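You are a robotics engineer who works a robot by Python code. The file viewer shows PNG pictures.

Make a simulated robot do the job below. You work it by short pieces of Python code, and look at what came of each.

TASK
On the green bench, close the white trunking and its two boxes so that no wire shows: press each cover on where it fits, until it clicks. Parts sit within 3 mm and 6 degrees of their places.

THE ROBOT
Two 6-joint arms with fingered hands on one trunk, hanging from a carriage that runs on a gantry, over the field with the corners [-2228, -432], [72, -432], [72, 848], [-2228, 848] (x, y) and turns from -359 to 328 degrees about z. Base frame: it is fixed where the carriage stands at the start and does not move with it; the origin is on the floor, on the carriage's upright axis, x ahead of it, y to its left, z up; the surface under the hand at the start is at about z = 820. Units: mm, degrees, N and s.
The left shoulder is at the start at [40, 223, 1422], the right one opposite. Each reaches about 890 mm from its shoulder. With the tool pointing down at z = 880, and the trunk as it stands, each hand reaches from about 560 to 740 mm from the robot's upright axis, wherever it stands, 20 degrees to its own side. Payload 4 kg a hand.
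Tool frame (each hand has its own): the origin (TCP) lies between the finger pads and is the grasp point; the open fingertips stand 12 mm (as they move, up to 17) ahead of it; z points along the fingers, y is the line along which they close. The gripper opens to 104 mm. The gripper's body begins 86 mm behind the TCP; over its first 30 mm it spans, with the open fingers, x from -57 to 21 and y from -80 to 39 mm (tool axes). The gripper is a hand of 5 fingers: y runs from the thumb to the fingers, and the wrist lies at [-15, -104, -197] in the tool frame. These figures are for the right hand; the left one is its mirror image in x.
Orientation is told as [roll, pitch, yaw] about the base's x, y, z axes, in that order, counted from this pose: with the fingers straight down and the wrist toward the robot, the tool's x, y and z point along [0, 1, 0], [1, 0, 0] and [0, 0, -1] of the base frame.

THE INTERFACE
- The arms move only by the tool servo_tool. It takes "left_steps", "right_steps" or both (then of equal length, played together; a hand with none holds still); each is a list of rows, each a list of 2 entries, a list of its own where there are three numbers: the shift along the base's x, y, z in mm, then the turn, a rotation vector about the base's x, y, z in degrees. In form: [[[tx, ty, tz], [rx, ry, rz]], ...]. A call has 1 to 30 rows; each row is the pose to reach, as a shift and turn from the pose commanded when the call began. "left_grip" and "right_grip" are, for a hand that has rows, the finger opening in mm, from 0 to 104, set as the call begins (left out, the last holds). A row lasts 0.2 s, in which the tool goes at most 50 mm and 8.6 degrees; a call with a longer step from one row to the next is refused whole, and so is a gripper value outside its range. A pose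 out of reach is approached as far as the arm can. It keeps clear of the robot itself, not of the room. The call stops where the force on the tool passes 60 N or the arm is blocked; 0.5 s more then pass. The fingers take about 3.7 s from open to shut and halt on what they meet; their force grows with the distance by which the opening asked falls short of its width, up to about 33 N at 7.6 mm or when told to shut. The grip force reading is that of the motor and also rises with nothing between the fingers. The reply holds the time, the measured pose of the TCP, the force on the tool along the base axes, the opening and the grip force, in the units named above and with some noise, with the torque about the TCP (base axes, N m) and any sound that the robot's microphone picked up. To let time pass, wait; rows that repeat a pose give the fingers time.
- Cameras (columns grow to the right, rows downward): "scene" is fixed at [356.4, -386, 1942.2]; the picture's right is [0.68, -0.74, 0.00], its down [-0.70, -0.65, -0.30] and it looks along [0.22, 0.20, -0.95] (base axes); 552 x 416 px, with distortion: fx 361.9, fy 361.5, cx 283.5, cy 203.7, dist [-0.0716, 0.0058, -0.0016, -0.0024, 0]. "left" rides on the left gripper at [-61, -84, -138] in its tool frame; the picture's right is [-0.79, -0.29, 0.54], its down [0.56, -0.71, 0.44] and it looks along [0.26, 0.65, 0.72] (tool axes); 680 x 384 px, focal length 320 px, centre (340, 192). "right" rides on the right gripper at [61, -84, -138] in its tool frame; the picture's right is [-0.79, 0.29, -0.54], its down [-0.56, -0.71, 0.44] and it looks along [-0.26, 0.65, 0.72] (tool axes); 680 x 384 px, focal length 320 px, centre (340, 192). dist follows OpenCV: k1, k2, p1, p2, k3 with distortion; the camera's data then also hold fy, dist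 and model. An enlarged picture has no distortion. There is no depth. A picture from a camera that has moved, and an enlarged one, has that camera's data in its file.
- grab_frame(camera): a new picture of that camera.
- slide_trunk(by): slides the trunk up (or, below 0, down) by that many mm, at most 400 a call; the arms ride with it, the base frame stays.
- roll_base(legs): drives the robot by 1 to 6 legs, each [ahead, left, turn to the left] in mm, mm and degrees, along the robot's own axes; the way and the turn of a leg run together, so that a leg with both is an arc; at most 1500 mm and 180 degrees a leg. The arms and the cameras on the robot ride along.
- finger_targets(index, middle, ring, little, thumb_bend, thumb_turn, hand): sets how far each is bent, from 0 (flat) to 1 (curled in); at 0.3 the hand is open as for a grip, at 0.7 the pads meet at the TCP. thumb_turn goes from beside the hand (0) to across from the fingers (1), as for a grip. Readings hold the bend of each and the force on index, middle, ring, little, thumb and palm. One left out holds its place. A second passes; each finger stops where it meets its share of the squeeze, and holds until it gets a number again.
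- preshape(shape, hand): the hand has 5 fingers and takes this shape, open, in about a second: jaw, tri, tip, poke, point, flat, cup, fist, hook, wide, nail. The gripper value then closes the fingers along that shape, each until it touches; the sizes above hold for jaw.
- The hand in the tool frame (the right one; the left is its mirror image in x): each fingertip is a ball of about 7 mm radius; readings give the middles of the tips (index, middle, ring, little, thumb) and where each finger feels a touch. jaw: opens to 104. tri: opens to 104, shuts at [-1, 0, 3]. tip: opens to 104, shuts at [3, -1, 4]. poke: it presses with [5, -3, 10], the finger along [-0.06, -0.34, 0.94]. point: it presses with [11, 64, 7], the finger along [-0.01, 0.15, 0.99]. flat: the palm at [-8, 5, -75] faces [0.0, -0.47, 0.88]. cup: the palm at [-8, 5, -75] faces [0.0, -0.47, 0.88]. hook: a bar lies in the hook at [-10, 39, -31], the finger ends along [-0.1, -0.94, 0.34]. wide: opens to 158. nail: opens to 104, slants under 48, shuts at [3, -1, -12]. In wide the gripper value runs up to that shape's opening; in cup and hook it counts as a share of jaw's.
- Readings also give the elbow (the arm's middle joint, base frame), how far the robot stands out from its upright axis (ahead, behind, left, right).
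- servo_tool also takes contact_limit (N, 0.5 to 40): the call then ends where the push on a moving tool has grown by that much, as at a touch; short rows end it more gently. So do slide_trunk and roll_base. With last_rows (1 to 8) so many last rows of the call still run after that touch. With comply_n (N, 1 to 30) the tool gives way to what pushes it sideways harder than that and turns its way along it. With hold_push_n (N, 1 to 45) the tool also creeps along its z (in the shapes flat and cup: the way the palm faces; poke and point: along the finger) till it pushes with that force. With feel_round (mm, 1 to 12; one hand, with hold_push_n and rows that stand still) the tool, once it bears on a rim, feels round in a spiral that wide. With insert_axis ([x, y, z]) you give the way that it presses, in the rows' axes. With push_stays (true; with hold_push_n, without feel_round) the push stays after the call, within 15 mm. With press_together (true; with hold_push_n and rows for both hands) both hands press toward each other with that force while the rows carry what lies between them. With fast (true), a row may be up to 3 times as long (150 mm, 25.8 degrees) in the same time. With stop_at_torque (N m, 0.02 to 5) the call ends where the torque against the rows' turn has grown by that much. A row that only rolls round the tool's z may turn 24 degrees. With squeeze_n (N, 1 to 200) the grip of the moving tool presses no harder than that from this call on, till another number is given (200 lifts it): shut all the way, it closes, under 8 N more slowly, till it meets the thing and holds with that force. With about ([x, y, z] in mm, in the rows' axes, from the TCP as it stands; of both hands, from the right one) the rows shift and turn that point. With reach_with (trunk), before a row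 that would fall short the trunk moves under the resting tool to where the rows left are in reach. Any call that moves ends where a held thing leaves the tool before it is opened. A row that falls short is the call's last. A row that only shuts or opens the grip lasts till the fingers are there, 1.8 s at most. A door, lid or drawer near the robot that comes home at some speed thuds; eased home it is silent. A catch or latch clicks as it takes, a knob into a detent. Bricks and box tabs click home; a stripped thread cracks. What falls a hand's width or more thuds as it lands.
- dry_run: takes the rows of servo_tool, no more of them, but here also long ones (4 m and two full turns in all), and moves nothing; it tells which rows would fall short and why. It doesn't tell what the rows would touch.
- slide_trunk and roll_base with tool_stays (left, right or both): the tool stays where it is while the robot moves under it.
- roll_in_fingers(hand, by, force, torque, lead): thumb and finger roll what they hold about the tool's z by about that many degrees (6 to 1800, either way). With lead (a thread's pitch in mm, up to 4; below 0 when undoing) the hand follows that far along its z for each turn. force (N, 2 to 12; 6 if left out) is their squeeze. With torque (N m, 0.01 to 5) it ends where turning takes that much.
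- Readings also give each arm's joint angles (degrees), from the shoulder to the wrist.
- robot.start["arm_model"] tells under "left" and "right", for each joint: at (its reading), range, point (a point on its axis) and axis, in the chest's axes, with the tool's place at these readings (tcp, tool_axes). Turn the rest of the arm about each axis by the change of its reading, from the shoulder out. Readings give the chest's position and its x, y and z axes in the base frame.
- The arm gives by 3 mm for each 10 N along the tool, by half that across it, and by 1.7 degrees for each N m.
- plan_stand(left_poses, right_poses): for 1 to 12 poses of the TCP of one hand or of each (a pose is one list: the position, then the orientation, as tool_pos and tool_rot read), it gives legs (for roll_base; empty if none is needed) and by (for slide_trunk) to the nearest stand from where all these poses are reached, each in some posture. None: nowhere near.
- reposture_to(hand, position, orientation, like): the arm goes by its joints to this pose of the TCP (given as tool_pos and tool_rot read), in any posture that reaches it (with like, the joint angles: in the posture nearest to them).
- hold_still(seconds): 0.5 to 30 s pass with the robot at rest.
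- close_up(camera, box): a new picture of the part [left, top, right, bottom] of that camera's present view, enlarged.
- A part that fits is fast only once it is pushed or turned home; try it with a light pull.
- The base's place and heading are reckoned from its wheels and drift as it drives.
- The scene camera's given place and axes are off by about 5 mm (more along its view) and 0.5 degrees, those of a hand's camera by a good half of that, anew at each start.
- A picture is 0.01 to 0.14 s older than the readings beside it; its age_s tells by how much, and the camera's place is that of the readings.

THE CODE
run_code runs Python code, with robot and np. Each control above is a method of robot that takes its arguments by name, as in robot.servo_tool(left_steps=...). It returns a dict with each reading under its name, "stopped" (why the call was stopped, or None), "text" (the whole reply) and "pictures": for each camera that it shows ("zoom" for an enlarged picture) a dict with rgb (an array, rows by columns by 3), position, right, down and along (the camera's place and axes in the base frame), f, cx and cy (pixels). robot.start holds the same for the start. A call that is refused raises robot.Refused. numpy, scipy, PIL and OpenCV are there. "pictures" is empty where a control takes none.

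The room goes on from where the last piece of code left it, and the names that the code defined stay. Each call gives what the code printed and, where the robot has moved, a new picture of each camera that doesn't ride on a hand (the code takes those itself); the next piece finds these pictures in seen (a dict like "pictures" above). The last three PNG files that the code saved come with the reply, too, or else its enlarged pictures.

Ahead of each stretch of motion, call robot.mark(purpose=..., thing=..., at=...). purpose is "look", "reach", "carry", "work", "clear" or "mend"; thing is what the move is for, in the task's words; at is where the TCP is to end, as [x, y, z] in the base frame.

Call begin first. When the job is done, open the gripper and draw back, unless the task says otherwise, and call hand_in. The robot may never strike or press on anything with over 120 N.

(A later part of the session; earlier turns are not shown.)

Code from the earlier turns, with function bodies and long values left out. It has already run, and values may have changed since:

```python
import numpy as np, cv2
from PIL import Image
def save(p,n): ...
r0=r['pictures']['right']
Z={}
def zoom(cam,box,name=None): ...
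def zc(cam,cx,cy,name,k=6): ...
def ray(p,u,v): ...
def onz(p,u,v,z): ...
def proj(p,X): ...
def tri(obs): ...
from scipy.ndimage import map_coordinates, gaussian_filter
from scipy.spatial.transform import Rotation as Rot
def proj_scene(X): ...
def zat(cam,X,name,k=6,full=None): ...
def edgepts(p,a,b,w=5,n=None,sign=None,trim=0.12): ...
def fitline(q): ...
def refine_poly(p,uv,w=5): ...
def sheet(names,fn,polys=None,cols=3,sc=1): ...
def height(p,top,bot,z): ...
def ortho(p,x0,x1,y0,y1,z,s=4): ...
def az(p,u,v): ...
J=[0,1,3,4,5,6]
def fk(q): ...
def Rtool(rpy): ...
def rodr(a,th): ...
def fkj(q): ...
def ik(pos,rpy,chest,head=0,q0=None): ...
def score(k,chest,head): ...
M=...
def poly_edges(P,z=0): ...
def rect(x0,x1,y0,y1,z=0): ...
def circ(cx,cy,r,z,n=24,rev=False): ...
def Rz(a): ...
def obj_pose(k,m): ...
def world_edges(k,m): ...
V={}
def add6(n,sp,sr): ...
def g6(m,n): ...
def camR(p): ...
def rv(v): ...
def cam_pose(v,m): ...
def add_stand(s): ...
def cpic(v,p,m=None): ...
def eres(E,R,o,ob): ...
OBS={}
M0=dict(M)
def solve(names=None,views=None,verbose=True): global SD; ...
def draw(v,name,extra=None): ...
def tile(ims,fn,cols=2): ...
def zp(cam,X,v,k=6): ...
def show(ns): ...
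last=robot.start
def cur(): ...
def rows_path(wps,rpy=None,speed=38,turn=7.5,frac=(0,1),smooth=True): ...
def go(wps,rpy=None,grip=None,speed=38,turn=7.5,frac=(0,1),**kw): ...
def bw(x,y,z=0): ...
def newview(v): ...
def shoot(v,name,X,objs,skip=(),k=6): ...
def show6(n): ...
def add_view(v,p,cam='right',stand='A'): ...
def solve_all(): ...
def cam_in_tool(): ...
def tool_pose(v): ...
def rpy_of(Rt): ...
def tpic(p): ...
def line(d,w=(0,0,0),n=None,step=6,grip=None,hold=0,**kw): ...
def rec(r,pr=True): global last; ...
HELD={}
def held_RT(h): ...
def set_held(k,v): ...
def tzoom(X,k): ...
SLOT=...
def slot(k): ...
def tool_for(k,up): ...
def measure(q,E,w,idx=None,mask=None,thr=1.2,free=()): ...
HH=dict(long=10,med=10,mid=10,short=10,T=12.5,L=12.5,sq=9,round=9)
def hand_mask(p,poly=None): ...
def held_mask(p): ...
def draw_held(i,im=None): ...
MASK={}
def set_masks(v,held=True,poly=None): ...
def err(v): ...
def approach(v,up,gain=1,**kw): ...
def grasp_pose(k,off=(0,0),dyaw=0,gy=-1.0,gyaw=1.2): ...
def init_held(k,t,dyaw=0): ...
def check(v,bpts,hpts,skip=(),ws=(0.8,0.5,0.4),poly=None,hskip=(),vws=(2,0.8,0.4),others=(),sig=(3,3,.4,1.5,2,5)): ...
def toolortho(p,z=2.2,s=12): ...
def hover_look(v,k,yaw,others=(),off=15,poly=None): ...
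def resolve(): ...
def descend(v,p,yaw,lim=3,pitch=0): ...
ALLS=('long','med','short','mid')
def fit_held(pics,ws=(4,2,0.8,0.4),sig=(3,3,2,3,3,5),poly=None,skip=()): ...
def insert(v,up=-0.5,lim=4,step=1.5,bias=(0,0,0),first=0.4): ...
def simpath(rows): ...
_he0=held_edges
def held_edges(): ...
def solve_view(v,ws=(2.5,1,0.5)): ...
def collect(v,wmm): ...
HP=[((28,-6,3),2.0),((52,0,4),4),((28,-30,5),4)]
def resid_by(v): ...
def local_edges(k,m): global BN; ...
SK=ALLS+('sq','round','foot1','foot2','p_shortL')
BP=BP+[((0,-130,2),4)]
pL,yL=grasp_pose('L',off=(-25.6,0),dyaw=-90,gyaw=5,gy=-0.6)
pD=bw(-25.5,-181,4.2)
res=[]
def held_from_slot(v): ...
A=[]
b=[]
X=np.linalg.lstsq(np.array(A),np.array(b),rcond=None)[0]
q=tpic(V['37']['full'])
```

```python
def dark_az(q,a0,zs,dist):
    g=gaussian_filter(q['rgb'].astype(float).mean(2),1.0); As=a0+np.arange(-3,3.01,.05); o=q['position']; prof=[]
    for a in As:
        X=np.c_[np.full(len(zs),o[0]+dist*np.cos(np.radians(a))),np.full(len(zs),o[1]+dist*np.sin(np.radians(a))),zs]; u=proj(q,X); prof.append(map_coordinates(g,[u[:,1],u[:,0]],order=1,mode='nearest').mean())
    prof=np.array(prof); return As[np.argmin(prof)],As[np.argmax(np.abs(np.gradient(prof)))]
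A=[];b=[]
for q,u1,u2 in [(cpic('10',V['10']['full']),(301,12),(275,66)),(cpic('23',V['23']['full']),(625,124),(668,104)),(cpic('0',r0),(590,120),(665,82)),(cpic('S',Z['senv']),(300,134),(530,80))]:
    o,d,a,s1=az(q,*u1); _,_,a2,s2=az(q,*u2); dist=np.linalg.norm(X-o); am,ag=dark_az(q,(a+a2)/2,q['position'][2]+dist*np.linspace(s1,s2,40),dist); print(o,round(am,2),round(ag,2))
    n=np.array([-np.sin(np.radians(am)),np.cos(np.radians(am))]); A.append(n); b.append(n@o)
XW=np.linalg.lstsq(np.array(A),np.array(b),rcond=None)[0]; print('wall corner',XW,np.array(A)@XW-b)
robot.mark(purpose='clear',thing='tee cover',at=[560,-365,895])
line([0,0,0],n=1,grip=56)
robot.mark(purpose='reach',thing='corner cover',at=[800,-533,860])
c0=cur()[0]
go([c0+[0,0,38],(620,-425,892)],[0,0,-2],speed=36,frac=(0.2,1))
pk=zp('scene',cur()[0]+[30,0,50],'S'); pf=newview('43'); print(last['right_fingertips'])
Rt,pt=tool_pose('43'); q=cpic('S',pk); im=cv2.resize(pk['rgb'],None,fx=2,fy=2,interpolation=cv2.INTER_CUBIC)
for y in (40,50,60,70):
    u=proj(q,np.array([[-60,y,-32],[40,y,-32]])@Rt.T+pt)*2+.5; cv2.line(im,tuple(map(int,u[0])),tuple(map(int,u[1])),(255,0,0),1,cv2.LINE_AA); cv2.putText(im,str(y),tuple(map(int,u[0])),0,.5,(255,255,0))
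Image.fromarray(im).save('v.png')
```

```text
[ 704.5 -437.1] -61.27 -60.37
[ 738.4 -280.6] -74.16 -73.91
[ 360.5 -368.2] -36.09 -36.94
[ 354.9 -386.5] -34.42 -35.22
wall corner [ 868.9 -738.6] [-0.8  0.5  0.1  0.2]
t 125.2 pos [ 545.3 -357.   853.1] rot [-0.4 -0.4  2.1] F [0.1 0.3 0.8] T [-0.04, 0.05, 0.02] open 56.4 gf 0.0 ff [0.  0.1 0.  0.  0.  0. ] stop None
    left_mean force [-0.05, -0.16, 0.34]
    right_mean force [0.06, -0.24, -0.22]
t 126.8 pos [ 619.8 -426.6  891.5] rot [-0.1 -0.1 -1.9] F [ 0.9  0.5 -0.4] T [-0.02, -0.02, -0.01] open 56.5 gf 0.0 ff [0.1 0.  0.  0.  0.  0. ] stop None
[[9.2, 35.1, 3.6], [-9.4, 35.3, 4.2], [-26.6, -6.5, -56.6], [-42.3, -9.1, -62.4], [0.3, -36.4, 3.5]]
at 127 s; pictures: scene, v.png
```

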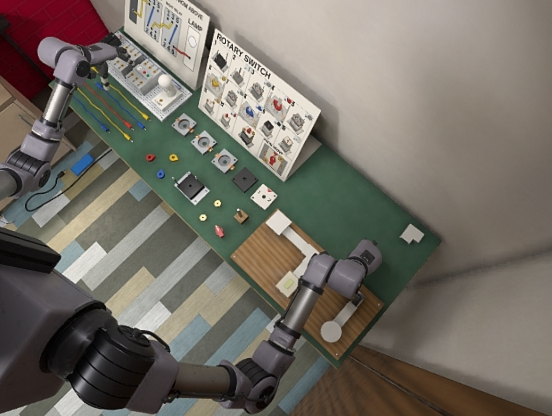

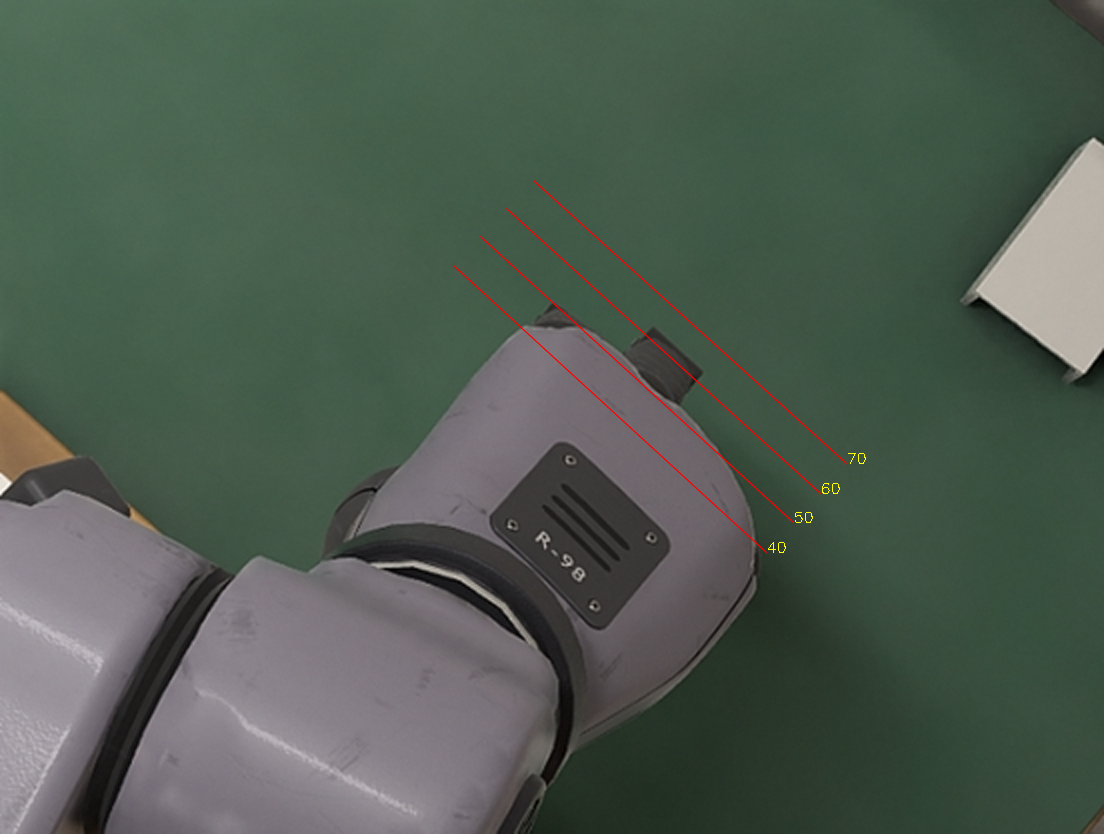

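```python
rec(robot.preshape(shape='tip',hand='right')); print(last['right_fingertips'])
rec(robot.roll_base(legs=[[-12.6,-164.4,6]],tool_stays='right'))
STAND='C'; add_stand('C')
for n in 'xyh': M['stC'+n]=M['stB'+n]
print(last['chest position'],last['chest axes'],last['right_elbow'],last['left_tool_pos'])
W=[(770,-525,885),(800,-534,858)]
rows=rows_path(W,[0,0,3],36); print(robot.dry_run(right_steps=rows+[[(np.array([822,-536,830])-cur()[0]).tolist(),rows[-1][1]]])['text'][:200])
if simpath(rows):
    go(W,[0,0,3],grip=50,speed=30); print(last['right_fingertips'])
    pf=newview('44'); shoot('44','a',obj_pose('L',M)[1]+[-8,-8,0],['L'],k=2.5); set_masks('44',held=False); Rt,pt=solve_view('44',(7,3,1,0.5))
    pk=zp('scene',cur()[0]+[20,0,40],'S'); save(pk,'v0.png'); tile([pf['rgb'],draw('44','a')],'v.png')
```

```text
t 127.7 pos [ 619.8 -426.6  891.8] rot [-0.1 -0.2 -1.9] F [0.2 1.1 0.4] T [0.01, -0.03, -0.03] open 95.8 gf 0.1 ff [0.  0.  0.  0.  0.1 0. ] stop None
[[11.0, 55.8, 4.5], [-10.3, -3.6, -44.6], [-26.6, -6.5, -56.6], [-42.3, -9.1, -62.4], [-0.4, -58.7, 1.8]]
t 131.9 pos [ 622.2 -426.2  891.5] rot [ 0.  -0.3 -2. ] F [0.  0.7 0.7] T [0.02, -0.01, -0.01] open 102.1 gf 0.1 ff [0.1 0.  0.  0.  0.1 0.1] stop None
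[66.8, -201.6, 1360.2] [[0.951, 0.3091, -0.0001], [-0.3091, 0.951, 0.0002], [0.0001, -0.0001, 1.0]] [208.6, -496.1, 1030.0] [497.7, 386.5, 995.9]
every row is in reach
right fingertips at the last pose, as now bent (base frame): [[877.0, -522.0, 827.0], [818.0, -546.0, 878.0], [816.0, -562.0, 887.0], [815.0, -578.0, 893.0], [763.0, -539.0, 829.
rows 8 elbow min y -524 ik err 0.0
t 134.3 pos [ 799.2 -534.1  860.5] rot [ 0.3 -0.1  3.1] F [-0.8  0.4  0.1] T [0.01, -0.02, 0.0] open 49.9 gf 0.0 ff [0.  0.  0.  0.1 0.  0. ] stop None
[[8.5, 30.9, 5.4], [-10.3, -3.4, -47.1], [-26.7, -7.4, -54.5], [-42.0, -10.3, -60.7], [-0.5, -33.1, 3.6]]
n 12 median 0.26 px; outl 0
tool [798.01, -533.79, 859.82] [0.26, 0.16, 2.84] corr [0.01, 0.08, -0.17, 0.01, 0.04, -0.02]
at 134 s; pictures: scene, v0.png, v.png
```

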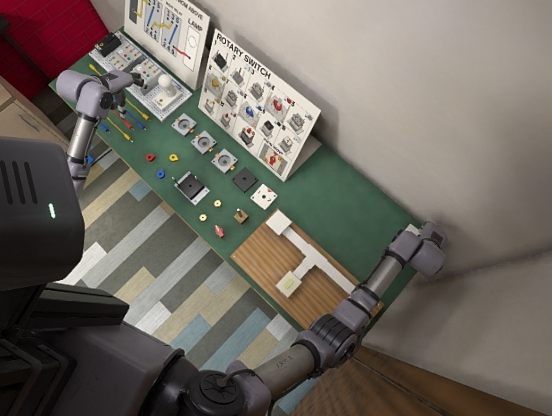

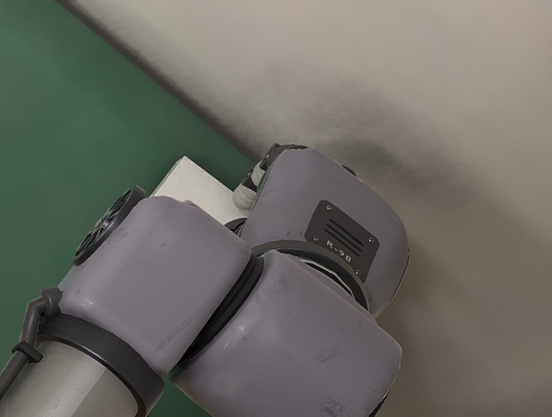

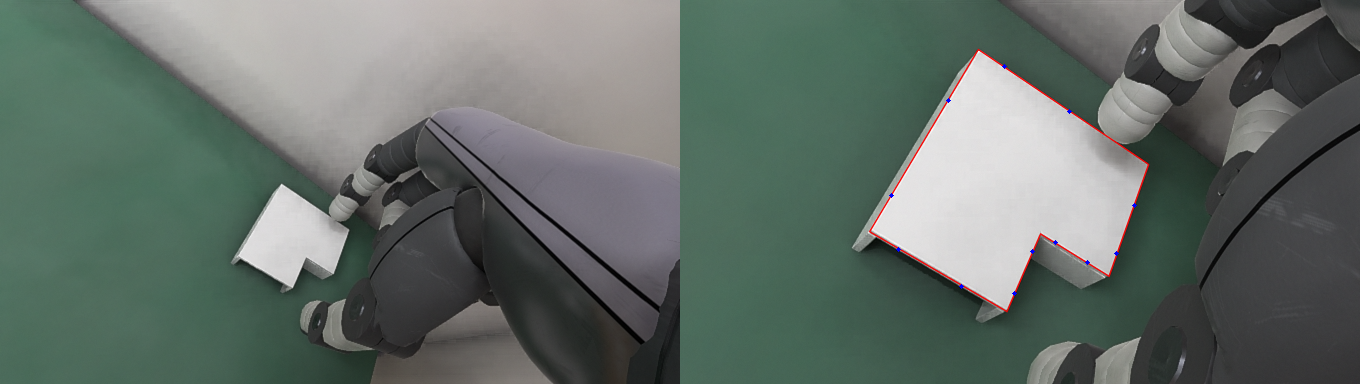

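```python
p,yaw=grasp_pose('L',off=(-32.3,2.5),dyaw=-90,gyaw=-8,gy=0); PG=(p,yaw); print(PG)
Rt,pt=tool_pose('44'); w=np.degrees(Rot.from_matrix(Rtool([0,0,yaw])@Rt.T).as_rotvec())
line(p+[0,0,17]-pt,w,n=4,contact_limit=3)
hover_look('45','L',yaw,(),off=-8)
Rt,pt=tool_pose('45'); R,t=obj_pose('L',M); print('tips in L frame',[np.round(R.T@(pt+Rt@np.array(x)-t),1).tolist() for x in np.array(last['right_fingertips'])[[0,4]]])
```

```text
(array([ 817.1, -538.7,  832.8]), -5.323072436431687)
t 135.7 pos [ 818.6 -540.2  849.8] rot [-0.2 -0.5 -4.7] F [-0.6  0.2  0.3] T [-0.01, 0.02, 0.04] open 49.9 gf 0.1 ff [0.1 0.1 0.  0.1 0.  0.1] stop None
n 12 median 0.35 px; outl 0
tool [818.06, -539.28, 849.38] [-0.31, -0.46, -4.86] corr [0.5, -0.09, 0.18, -0.02, 0.02, -0.03]
tips in L frame [[-28.6, -30.2, 11.4], [-29.1, 34.5, 12.8]]
at 136 s; pictures: scene, v.png
```

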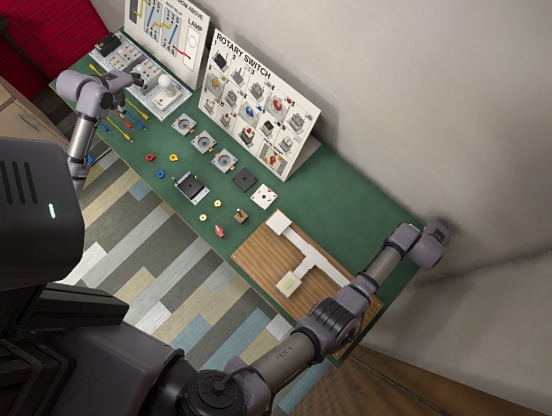

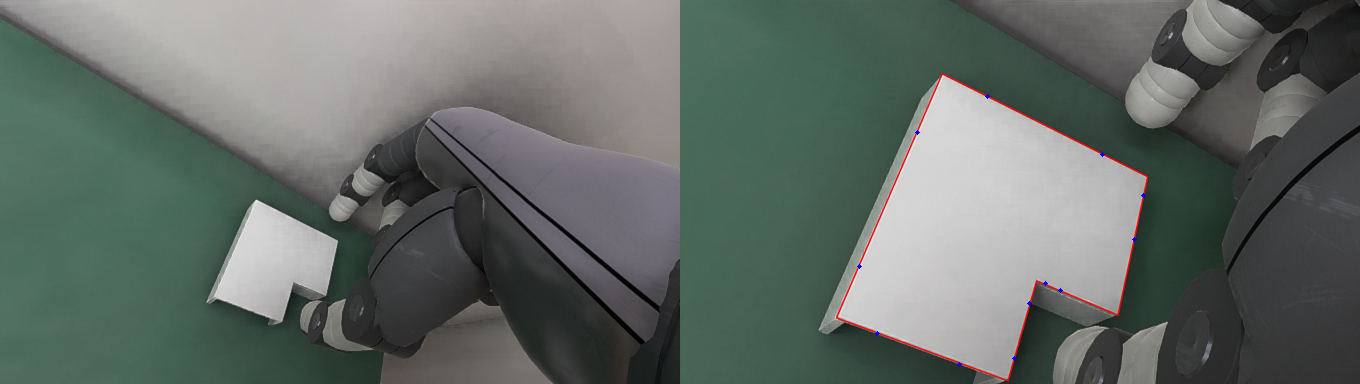

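```python
descend('45',[817.6,-539.0,M['L_z']+0.2],-5.3,pitch=-1.2)
r=line([0,0,0],n=1,grip=15,squeeze_n=12); print(last['right_fingertips'])
HELD.update(k='L',R0=Rtool([0,0,-90]).T,h=np.zeros(6))
pf=newview('46'); Rt,pt=tool_pose('46'); R,t=obj_pose('L',M); HELD['h']=np.r_[Rt.T@(t-pt),np.degrees(Rot.from_matrix(Rt.T@R@HELD['R0'].T).as_rotvec())]; print(HELD['h'])
HP=[((22,-10,3),2.0),((40,5,4),4),((28,-32,5),4)]
fit_held([tzoom(X,k) for X,k in HP],ws=(4,2,1.0,0.5),sig=(3,3,1,1.5,1.5,5))
tile([pf['rgb']]+[draw_held(i) for i in range(3)],'v.png')
```

```text
t 137.4 pos [ 818.8 -538.8  832.9] rot [ 0.  -0.8 -5.5] F [-0.3 -0.2  0.6] T [-0.02, 0.01, 0.01] open 49.9 gf 0.1 ff [0.  0.1 0.  0.1 0.  0. ] stop None
t 138.7 pos [ 818.5 -538.9  832.7] rot [ 0.  -0.8 -5.5] F [-0.3 -0.3  0. ] T [0.0, 0.0, -0.02] open 29.9 gf 12.0 ff [10.6  0.   0.   0.  10.7  0. ] stop None
    left_mean force [-0.01, -0.01, -0.07]
    right_mean force [-0.2, 0.09, 0.26]
    right_touch [[7.2, 15.2, 4.3], None, None, None, [0.2, -19.1, 2.7]]
[[7.4, 18.5, 3.9], [-10.0, -4.2, -52.2], [-26.7, -7.4, -59.6], [-42.1, -9.0, -64.8], [-1.0, -23.6, 3.0]]
[32.4 -1.8 -0.2  0.7  0.  -8.3]
held [34.43, -9.53, -6.1, 4.77, -1.28, -8.29] sd [0.04, 0.09, 0.18, 0.16, 0.22, 0.08] edges [0, 1, 2, 4, 5, 10] res [0.7 3.1 3.5]
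at 139 s; pictures: scene, v.png
```

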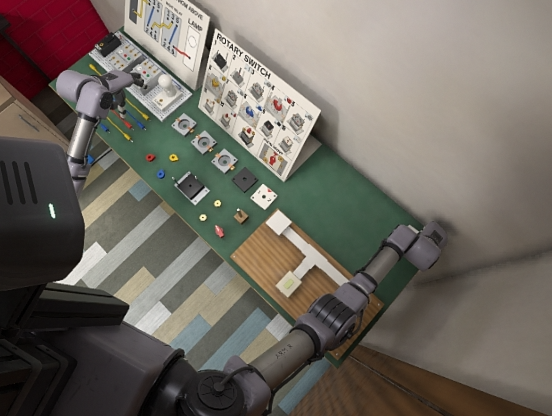

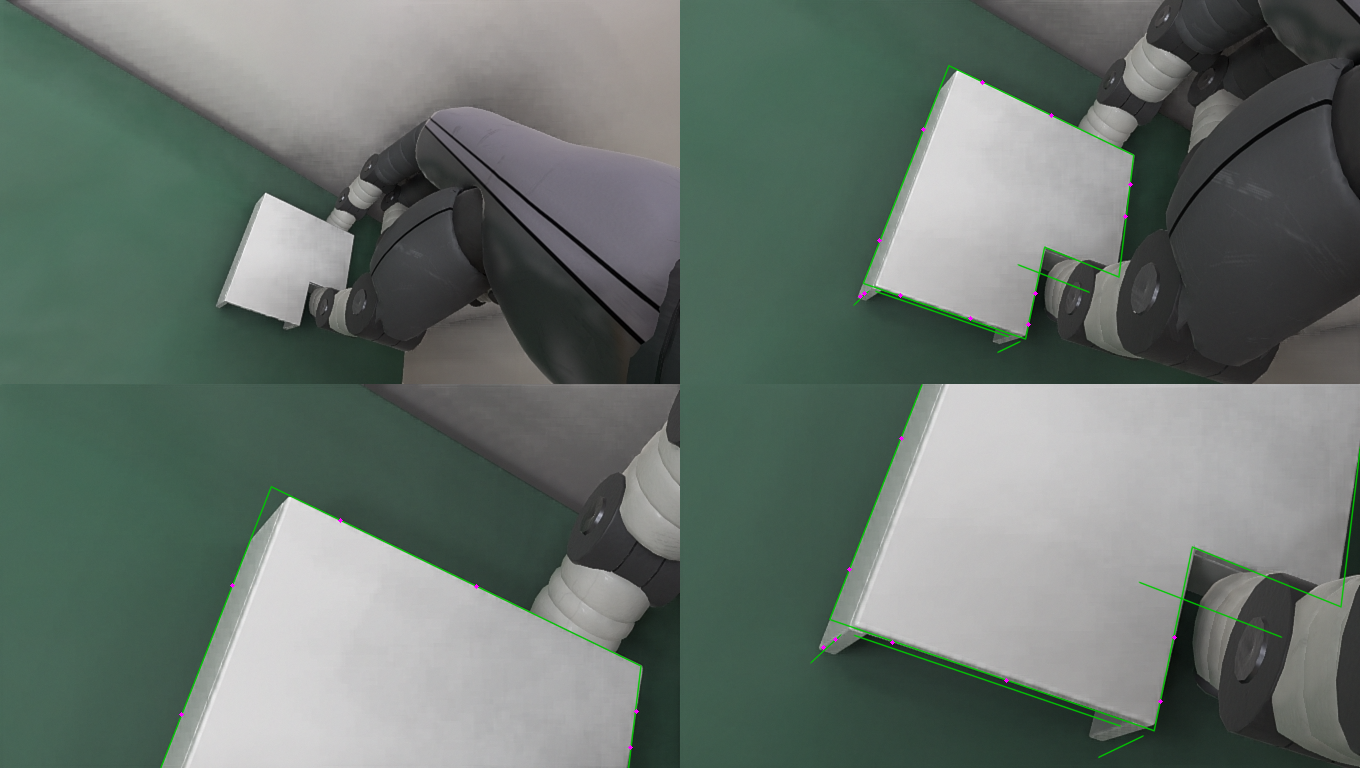

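```python
def held_edges():
    E,free=_he0()
    if HELD['k']=='L':
        w,a=M['tw'],M['ta']; E=np.concatenate([E,[E[0]-[0,0,HH['L']]],[[[w,-w,-2.5],[w,-w,-13]]]]); free=free+[len(E)-2,len(E)-1]
    return E,free
HELD['h']=np.array([32.4,-3,-0.2,0.7,0,-8.3])
fit_held(HELD['pics'],ws=(3,1.6),sig=(3,3,.5,.7,.7,5),skip=(0,)); fit_held(HELD['pics'],ws=(0.6,0.3),sig=(3,3,1,1.5,1.5,5))
robot.mark(purpose='carry',thing='corner cover',at=tool_for('L',0)[1].tolist())
line([-8,0,16],n=3)
fit_held([tzoom(X,k) for X,k in HP],ws=(3,1.6),sig=(3,3,3,2,5,5),skip=(0,)); fit_held(HELD['pics'],ws=(0.6,0.3),sig=(3,3,2,2,3,5))
tile([draw_held(i) for i in range(3)],'v.png')
```

```text
held [31.48, -6.67, -0.74, -0.43, 0.25, -9.29] sd [0.33, 0.3, 0.56, 0.59, 0.3, 0.14] edges [1, 2, 4, 5] res [0.4 1.6 3.4]
held [31.52, -6.4, -0.63, 0.38, -0.01, -8.98] sd [0.03, 0.05, 0.1, 0.15, 0.12, 0.06] edges [0, 1, 2, 4, 5, 6, 8, 9, 10, 11, 12] res [0.4 0.9 3.5]
t 139.7 pos [ 810.1 -537.3  848.6] rot [-0.1 -0.8 -5.5] F [-1.2  0.2 -0.7] T [0.02, 0.05, 0.02] open 29.4 gf 12.5 ff [10.7  0.1  0.   0.  10.7  0. ] stop None
    right_touch [[7.0, 15.1, 3.7], None, None, None, [-0.5, -19.1, 2.9]]
held [31.77, -6.81, -0.52, -0.24, -0.81, -9.22] sd [0.48, 0.44, 0.83, 0.89, 0.39, 0.17] edges [1, 2, 4, 5] res [0.4 0.7 1.1]
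held [31.61, -6.61, -0.19, -0.55, -0.83, -9.21] sd [0.03, 0.06, 0.12, 0.15, 0.13, 0.06] edges [0, 1, 2, 4, 5, 7, 8, 9, 10, 11] res [0.5 1.6 2.5]
at 140 s; pictures: scene, v.png
```

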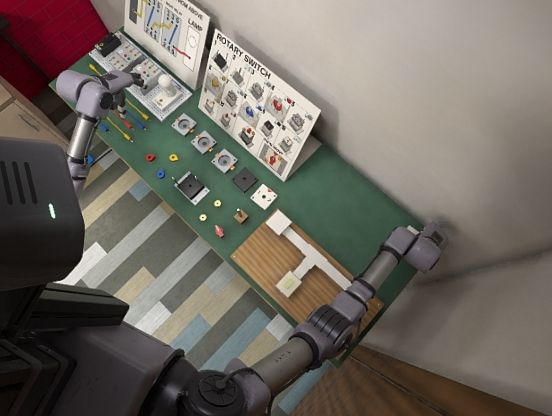

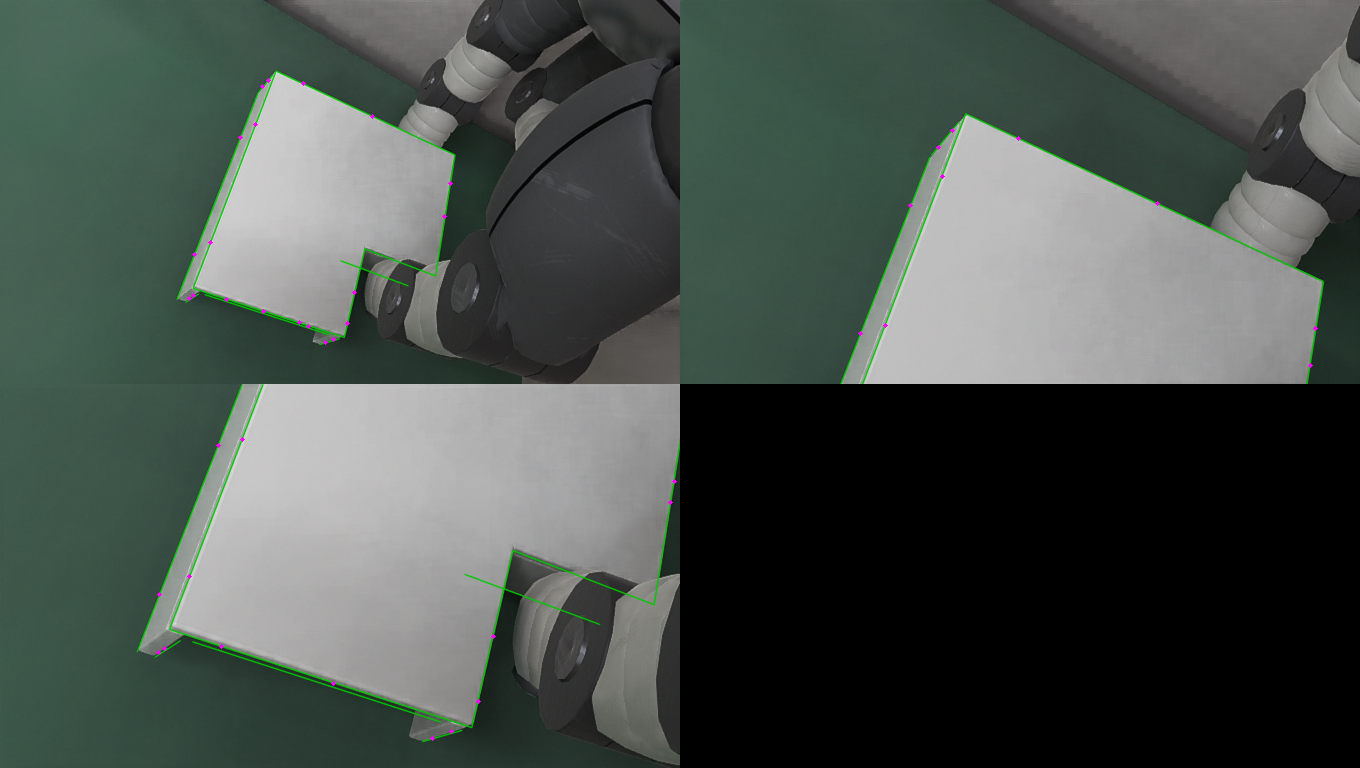

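```python
SLOT['L']=(0,-181,4.0,0)
Rg,pg=tool_for('L',21); print(pg,rpy_of(Rg))
CH=np.array(last['chest position']); 
for up in (0,21,33): print(ik(tool_for('L',up)[1],rpy_of(Rg),CH,18)[:3])
c0=cur()[0]; W=[(c0[0]-25,c0[1],882),(pg[0]+8,pg[1],884),pg]
rows=rows_path(W,rpy_of(Rg),30,frac=(0.15,0.97)); tx=robot.dry_run(right_steps=rows)['text']; print(tx[:300])
if simpath(rows) and tx.startswith('every'):
    go(W,rpy_of(Rg),speed=30,frac=(0.15,0.97)); print(last['right_joint angles'])
    BP=[((-5,-150,2),1.8),((0,-115,2),3),((-100,-181,2),3)]
    SK=ALLS+('sq','round','foot1','foot2','p_shortL','T','L','r1','r2','r3')
    check('47',BP,HP,skip=SK,ws=(1.0,0.6,0.3),sig=(3,3,2,2,3,5),vws=(3,1.5,0.8,0.4))
```

```text
[ 512.1 -514.4  873. ] [  0.8   0.6 -99.3]
(array([  -3.6,   10.6,    0. ,   98.2,  -23.3, -109.8,  111.7]), np.float64(0.0027847516193701388), array([ 202.1, -459.1, 1020.8]))
(array([  -3.3,   11.3,    0. ,  101.6,  -23.1, -113.2,  110.2]), np.float64(0.002864265826323883), array([ 205.2, -462.4, 1021.7]))
(array([  -3. ,   11.7,    0. ,  103.5,  -23.1, -115. ,  109.3]), np.float64(1.0868613991731497), array([ 207.6, -464.2, 1022.2]))
every row is in reach
right fingertips at the last pose, as now bent (base frame): [[516.0, -535.0, 869.0], [502.0, -511.0, 931.0], [485.0, -507.0, 938.0], [470.0, -501.0, 943.0], [515.0, -492.0, 870.0]]
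rows 20 elbow min y -514 ik err 0.1
t 144.2 pos [ 512.3 -515.5  874.7] rot [  1.    0.4 -99.1] F [-0.2  0.2 -0.3] T [-0.01, 0.01, 0.0] open 28.8 gf 11.7 ff [11.3  0.1  0.1  0.1 11.3  0. ] stop None
    right_touch [[7.4, 15.3, 3.6], None, None, None, [0.9, -18.9, 3.4]]
[-3.4, 11.5, 0.0, 101.6, -23.3, -112.9, 110.1]
held [32.21, -6.85, -0.15, -0.54, -1.17, -9.46] sd [0.3, 0.55, 1.97, 1.98, 1.44, 0.82] edges [7, 11] res [0.3 1.4 2. ]
n 8 median 0.68 px; outl 0
tool [509.52, -514.13, 865.63] [1.11, 0.45, -99.29] corr [-2.22, -0.0, -6.45, 0.03, -0.04, 0.01]
cover - slot [-1.96, 0.47, 13.74] rot [-0.17, 0.04, 0.28]
at 144 s; pictures: scene, v.png
```

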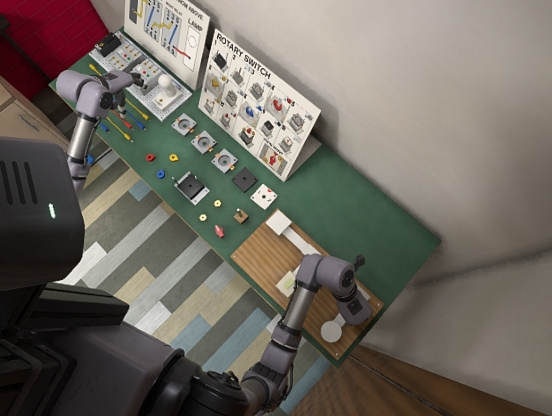

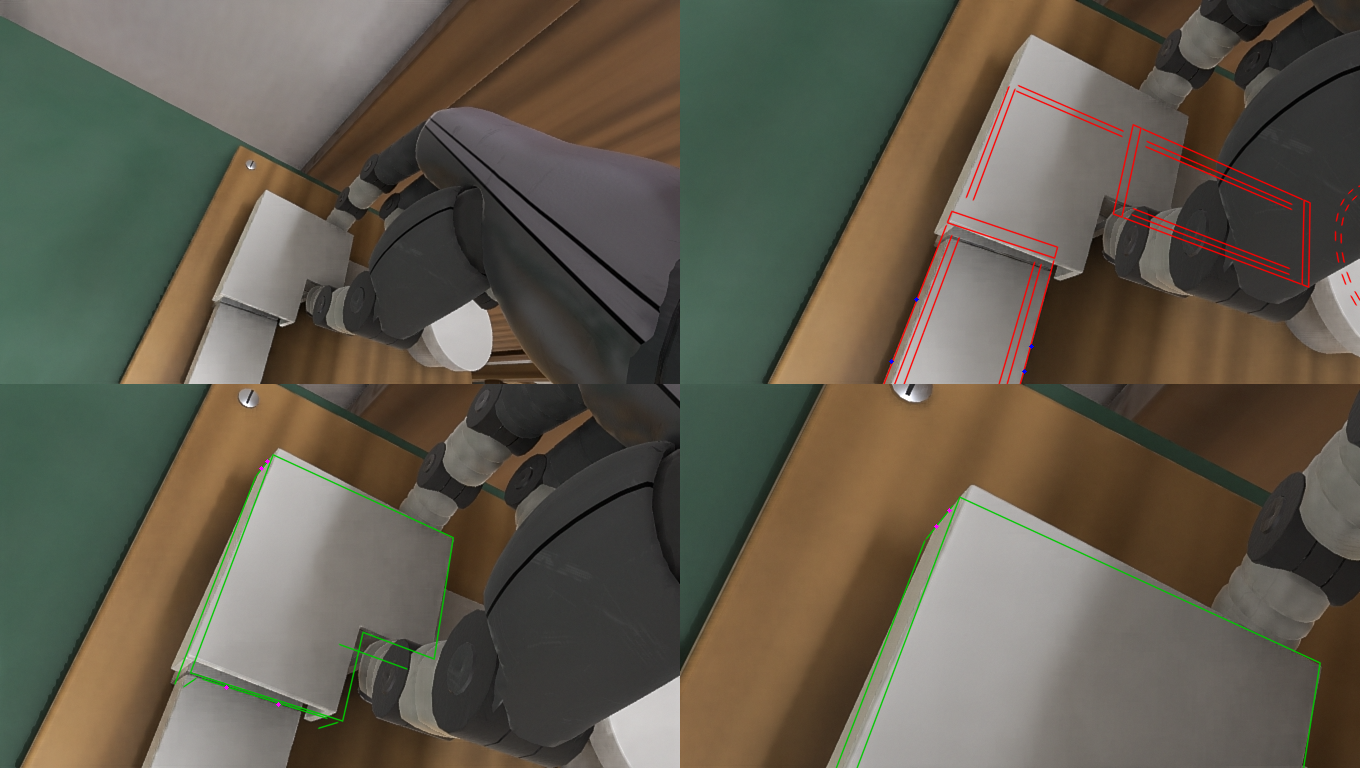

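```python
q=cpic('20',V['20']['full']); cc=Rz(-M['byaw'])@(onz(q,226,118,M['bz']-15)-obj_pose('board',M)[1]); print('board corner',cc)
M.update(wx=float(cc[0]),wy=float(cc[1])); M0.update(wx=M['wx'],wy=M['wy'])
_le3=local_edges
def local_edges(k,m):
    E=_le3(k,m)
    if k=='board':
        global BN; N=[('p_longO' if n=='p_long' and e[0,0]>0 else 'p_midN' if n=='p_mid' and e[0,1]>-181 else n) for n,e in zip(BN,E)]; X=[]
        for y in (-225,-190,-155,-120): X.append([[m['wx'],y,-15],[m['wx'],y+35,-15]]); N.append('wood')
        for x in (35,5,-25): X.append([[x-30,m['wy'],-15],[x,m['wy'],-15]]); N.append('wood')
        for y in (-148,-120): X.append([[15,y,-8.75],[15,y+28,-8.75]]); N.append('p_longB')
        X.append([[-62,-196,2],[-47,-196,2]]); N.append('p_midF')
        for e in circ(-132,-181,m['rr'],17): X.append(np.array(e)); N.append('p_round')
        BN=N; E=np.concatenate([E,np.array(X)])
    return E
def collect(v,wmm):
    for name,(p,objs,skip) in V[v]['pics'].items():
        if (v,name) in FROZEN: continue
        q=cpic(v,p)
        for k in objs:
            E=world_edges(k,M); dist=np.linalg.norm(E.mean((0,1))-q['position']) if k!='board' else np.linalg.norm(onz(q,p['rgb'].shape[1]/2,p['rgb'].shape[0]/2,846)-q['position'])
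            idx=[i for i,n in enumerate(BN) if n not in skip] if k=='board' else None
            ob=measure(q,E,max(2.5,wmm*q['f']/dist),idx,mask=MASK.get((v,name)),free=[i for i,n in enumerate(BN) if n in('wood','p_longB','p_midF','p_long')] if k=='board' else ())
            if len(ob): OBS[(v,name,k)]=ob
            else: OBS.pop((v,name,k),None)
FROZEN={(v,n) for v in V for n in V[v]['pics'] if v!='47'}
local_edges('board',M)
def only(*ns): return tuple(set(BN)-set(ns))
for v in ('20','21','22'):
    for n in ('b0','b1'): V[v]['pics']['w'+n]=(V[v]['pics'][n][0],['board'],only('wood')); MASK[(v,'w'+n)]=MASK[(v,n)]
for w in (1.5,0.6):
    for v in ('20','21','22'): collect(v,w)
    solve(['wx','wy'],['20','21','22'])
show(['wx','wy'])
POLYT=[(326,220),(335,190),(365,150),(430,103),(680,103),(680,384),(600,384),(480,312),(420,338),(415,352),(350,346),(304,312),(303,283),(345,283),(364,272),(367,250),(378,225),(360,215),(345,232)]
HELD['h']=np.array([31.8,-5,-0.19,-0.55,-0.83,-6.3]); XFREE=[2,4,5]
fit_held(HELD['pics'],ws=(1.4,0.8),sig=(3,3,1,1.5,1.5,5),skip=(0,1,7),poly=POLYT); fit_held(HELD['pics'],ws=(0.5,0.3),sig=(3,3,2,2,3,5),skip=(0,),poly=POLYT)
SKL=only('wood','p_longB','p_midF','p_long','p_round')
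BP=[((-5,-170,2),1.6),((5,-130,2),3),((-55,-192,2),6),((-135,-175,17),4),((20,-215,-15),4)]
V['47']['pics'].clear()
for k in [k for k in OBS if k[0]=='47']: OBS.pop(k)
for i in range(6): M['v_47_%d'%i]=0.
for i,(X,k) in enumerate(BP): shoot('47','b%d'%i,bw(*X),['board'],skip=SKL,k=k)
set_masks('47',poly=POLYT); solve_view('47',(3,1.2,0.6,0.4)); resid_by('47'); err('47')
tile([draw('47',n) for n in V['47']['pics']]+[draw_held(i) for i in range(3)],'v.png')
```

```text
board corner [  35.3 -249.9  -15. ]
n 278 median 0.07 px; outl 8
n 278 median 0.07 px; outl 8
{'wx': (35.3, 10.0), 'wy': (-251.23, 0.06)}
held [32.67, -5.07, -0.16, 0.12, -0.79, -6.61] sd [0.07, 0.09, 0.14, 0.33, 0.31, 0.09] edges [2, 4, 5, 8, 9, 10, 11] res [0.1 0.4 0.6]
held [32.68, -5.01, -0.14, 0.36, -0.86, -6.57] sd [0.07, 0.06, 0.14, 0.22, 0.3, 0.08] edges [2, 4, 5, 7, 8, 9, 10, 11] res [0.2 0.5 0.6]
n 58 median 0.15 px; outl 0
tool [512.32, -515.43, 872.99] [1.03, 0.51, -99.22] corr [0.68, -1.37, 0.9, 0.09, 0.04, 0.09]
b0 [('p_long', 159, 0.0), ('wood', 186, 0.4), ('wood', 187, 0.4), ('wood', 188, 0.4), ('p_longB', 189, 0.2), ('p_longB', 190, 0.3), ('p_midF', 191, -0.1), ('p_round', 195, 0.2), ('p_round', 196, 0.1), ('p_round', 197, -0.4), ('p_round', 199, -0.0)]
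b1 [('p_long', 159, 0.5), ('p_longB', 189, -0.6), ('p_longB', 190, 0.1)]
b2 [('p_midF', 191, -2.0)]
b3 [('p_round', 195, 0.9), ('p_round', 196, 0.7), ('p_round', 197, -0.3), ('p_round', 198, -0.5), ('p_round', 199, 0.5), ('p_round', 200, -0.7), ('p_round', 201, -0.2), ('p_round', 202, 0.1), ('p_round', 203, 0.0), ('p_round', 204, 0.6), ('p_round', 205, 0.4)]
b4 [('wood', 186, 0.5), ('wood', 187, 0.4), ('wood', 188, 0.2)]
cover - slot [1.01, -2.69, 21.05] rot [0.79, -0.26, -2.53]
at 144 s; pictures: v.png
```

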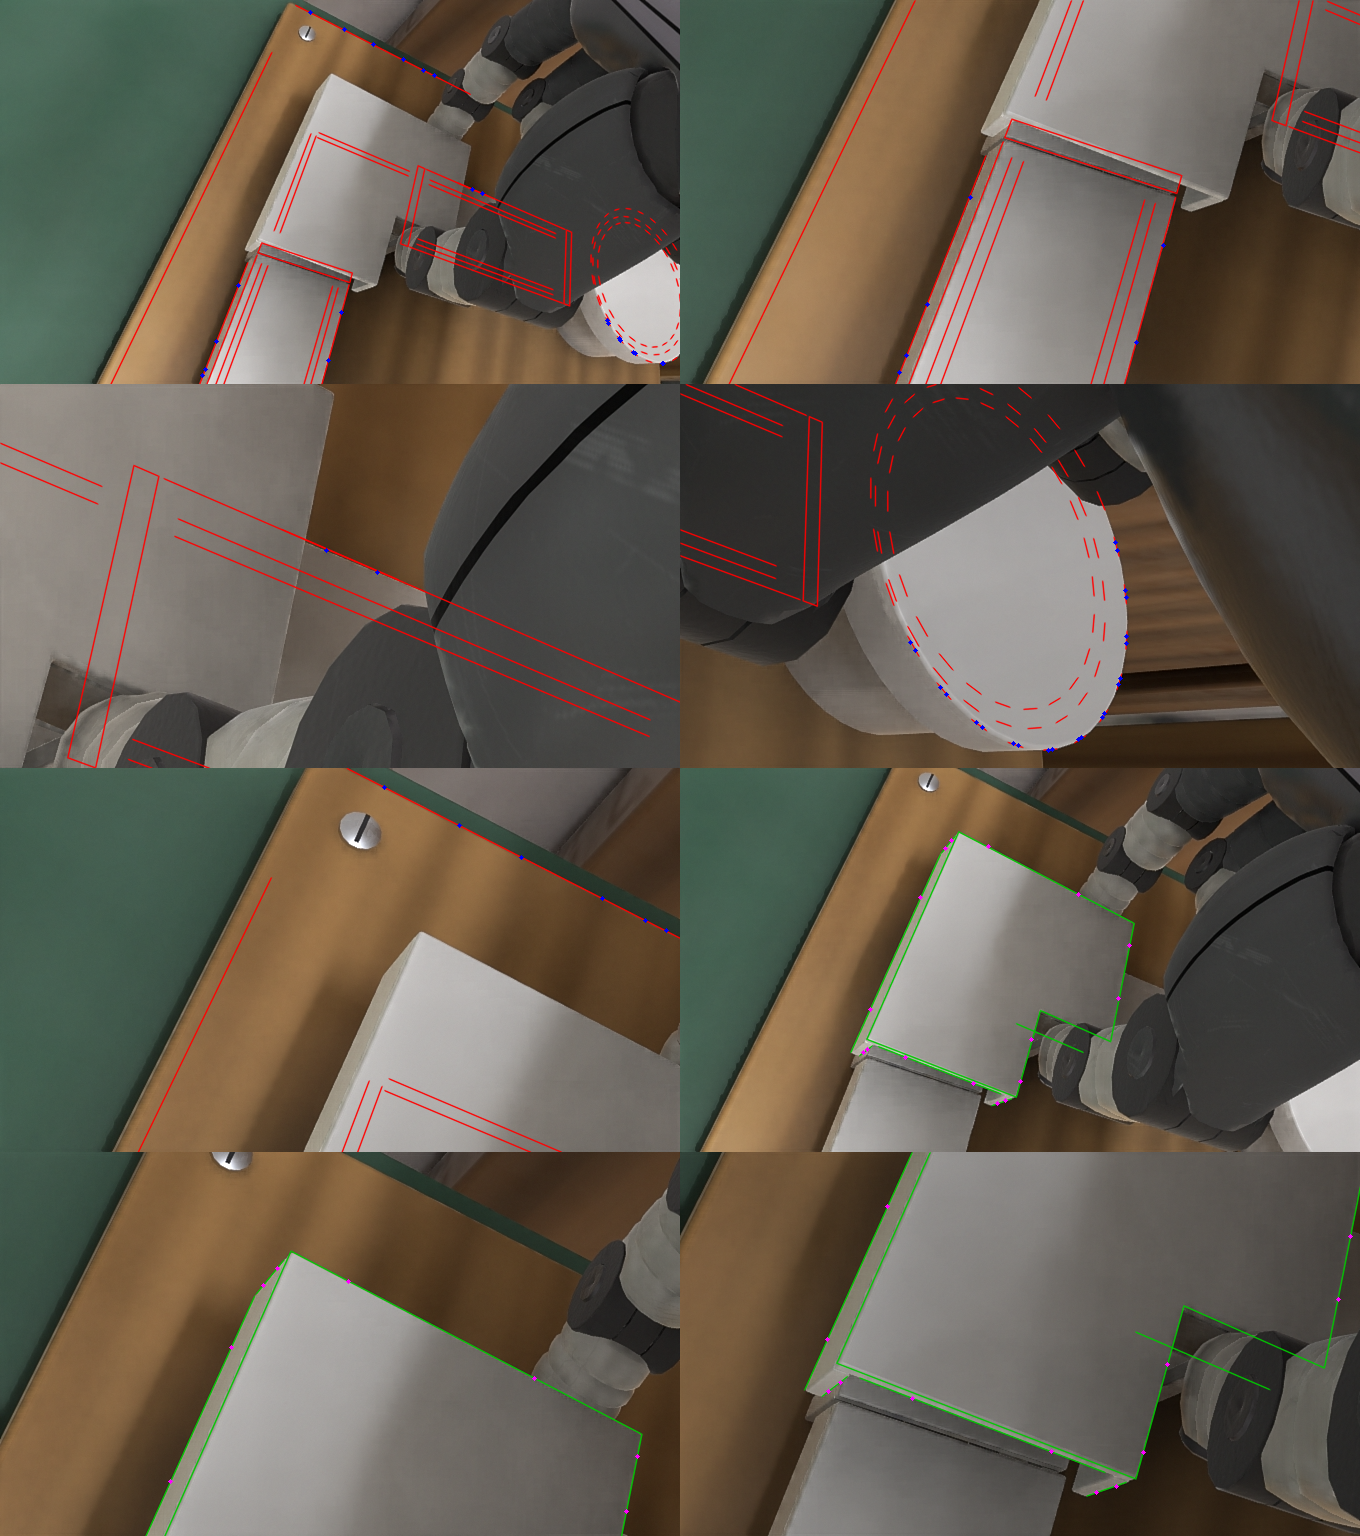

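```python
def checkL(v):
    p=newview(v)
    for i,(X,k) in enumerate(BP): shoot(v,'b%d'%i,bw(*X),['board'],skip=SKL,k=k)
    fit_held([tzoom(X,k) for X,k in HP],ws=(1.45,1.45,0.8),sig=(3,3,2,2,3,5),skip=(0,1,7,8,9),poly=POLYT); fit_held(HELD['pics'],ws=(0.5,0.3),sig=(3,3,2,2,3,5),skip=(0,),poly=POLYT)
    set_masks(v,poly=POLYT); solve_view(v,(3,1.2,0.6,0.4)); r=err(v)
    tile([p['rgb'],draw(v,'b0'),draw_held(0),HELD['pics'][2]['rgb']],'v.png'); return r
approach('47',14,n=3)
checkL('48')
```

```text
cover - slot [1.01, -2.69, 21.05] rot [0.79, -0.26, -2.53]
t 145.1 pos [ 511.1 -515.1  866.4] rot [  0.9  -0.4 -96.8] F [0.6 0.  0. ] T [0.01, 0.02, -0.01] open 28.3 gf 12.2 ff [11.5  0.   0.   0.1 11.4  0. ] stop None
    right_touch [[6.9, 15.1, 4.2], None, None, None, [-0.6, -19.7, 2.8]]
held [32.23, -5.52, -0.03, 0.27, -1.04, -7.71] sd [0.09, 0.31, 0.26, 0.76, 0.52, 0.22] edges [2, 4, 5, 10, 11] res [0.2 0.4 0.6]
held [32.23, -5.49, -0.01, 0.35, -1.06, -7.72] sd [0.07, 0.06, 0.14, 0.22, 0.3, 0.08] edges [2, 4, 5, 7, 8, 9, 10, 11] res [0.2 0.4 0.6]
n 74 median 0.2 px; outl 0
tool [507.98, -515.81, 863.63] [0.87, -0.7, -96.94] corr [-1.47, -0.34, -3.1, -0.3, -0.08, -0.13]
cover - slot [-3.73, -1.2, 11.34] rot [-0.39, 0.27, 0.89]
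at 145 s; pictures: scene, v.png
```

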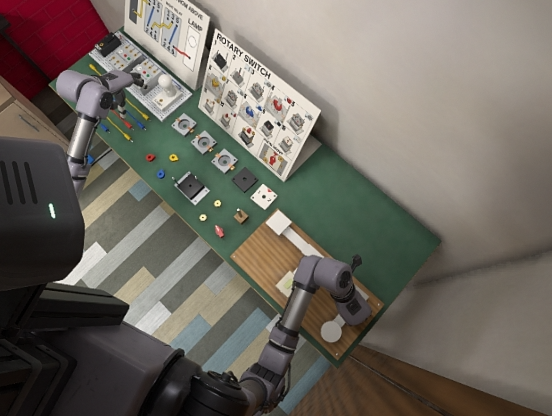

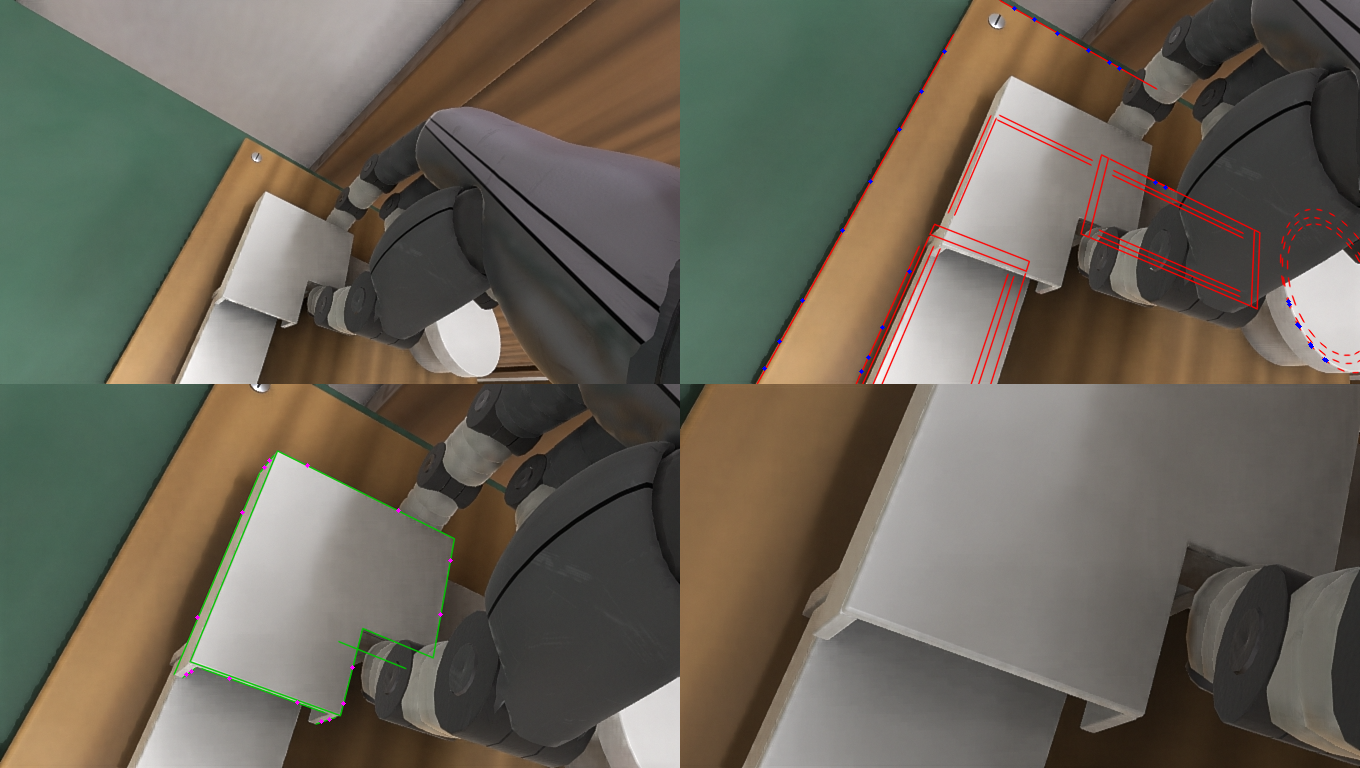

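```python
M['wx']=M0['wx']=38.
for w in (1.2,0.5): collect('47',w); solve(['wx'],['47'])
show(['wx'])
for i in range(6): M['v_48_%d'%i]=0.
solve_view('48',(2,1.0,0.6,0.4)); resid_by('48'); err('48')
tile([draw('48',n) for n in ('b0','b1','b2','b3')],'v.png')
```

```text
n 74 median 0.15 px; outl 0
n 76 median 0.15 px; outl 0
{'wx': (38.36, 0.03)}
n 78 median 0.14 px; outl 0
tool [510.96, -514.67, 866.01] [0.94, -0.26, -96.72] corr [0.9, 0.06, 0.02, 0.12, -0.21, 0.09]
b0 [('p_long', 159, -0.1), ('wood', 182, 0.4), ('wood', 183, 0.3), ('wood', 184, 0.1), ('wood', 185, 0.0), ('wood', 186, 0.3), ('wood', 187, 0.3), ('wood', 188, 0.2), ('p_longB', 189, 0.8), ('p_longB', 190, 1.0), ('p_midF', 191, -0.2), ('p_round', 194, 0.0), ('p_round', 195, 0.0), ('p_round', 196, -0.1), ('p_round', 197, -0.5)]
b1 [('p_long', 159, 0.1), ('wood', 183, -0.3), ('wood', 184, -0.5), ('wood', 185, -0.7), ('p_longB', 189, 0.5), ('p_longB', 190, 1.1)]
b2 [('p_midF', 191, -2.7)]
b3 [('p_round', 194, 0.1), ('p_round', 195, 0.6), ('p_round', 196, 0.5), ('p_round', 197, -0.5), ('p_round', 198, -0.8), ('p_round', 199, 0.8), ('p_round', 200, -0.7), ('p_round', 201, 0.1), ('p_round', 202, -0.3), ('p_round', 203, 0.1), ('p_round', 204, 0.8), ('p_round', 205, 0.5)]
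b4 [('wood', 182, -0.4), ('wood', 183, -0.5), ('wood', 186, 0.3), ('wood', 187, 0.2), ('wood', 188, 0.1)]
cover - slot [-0.76, 0.06, 13.81] rot [0.03, 0.14, 1.11]
at 145 s; pictures: v.png
```

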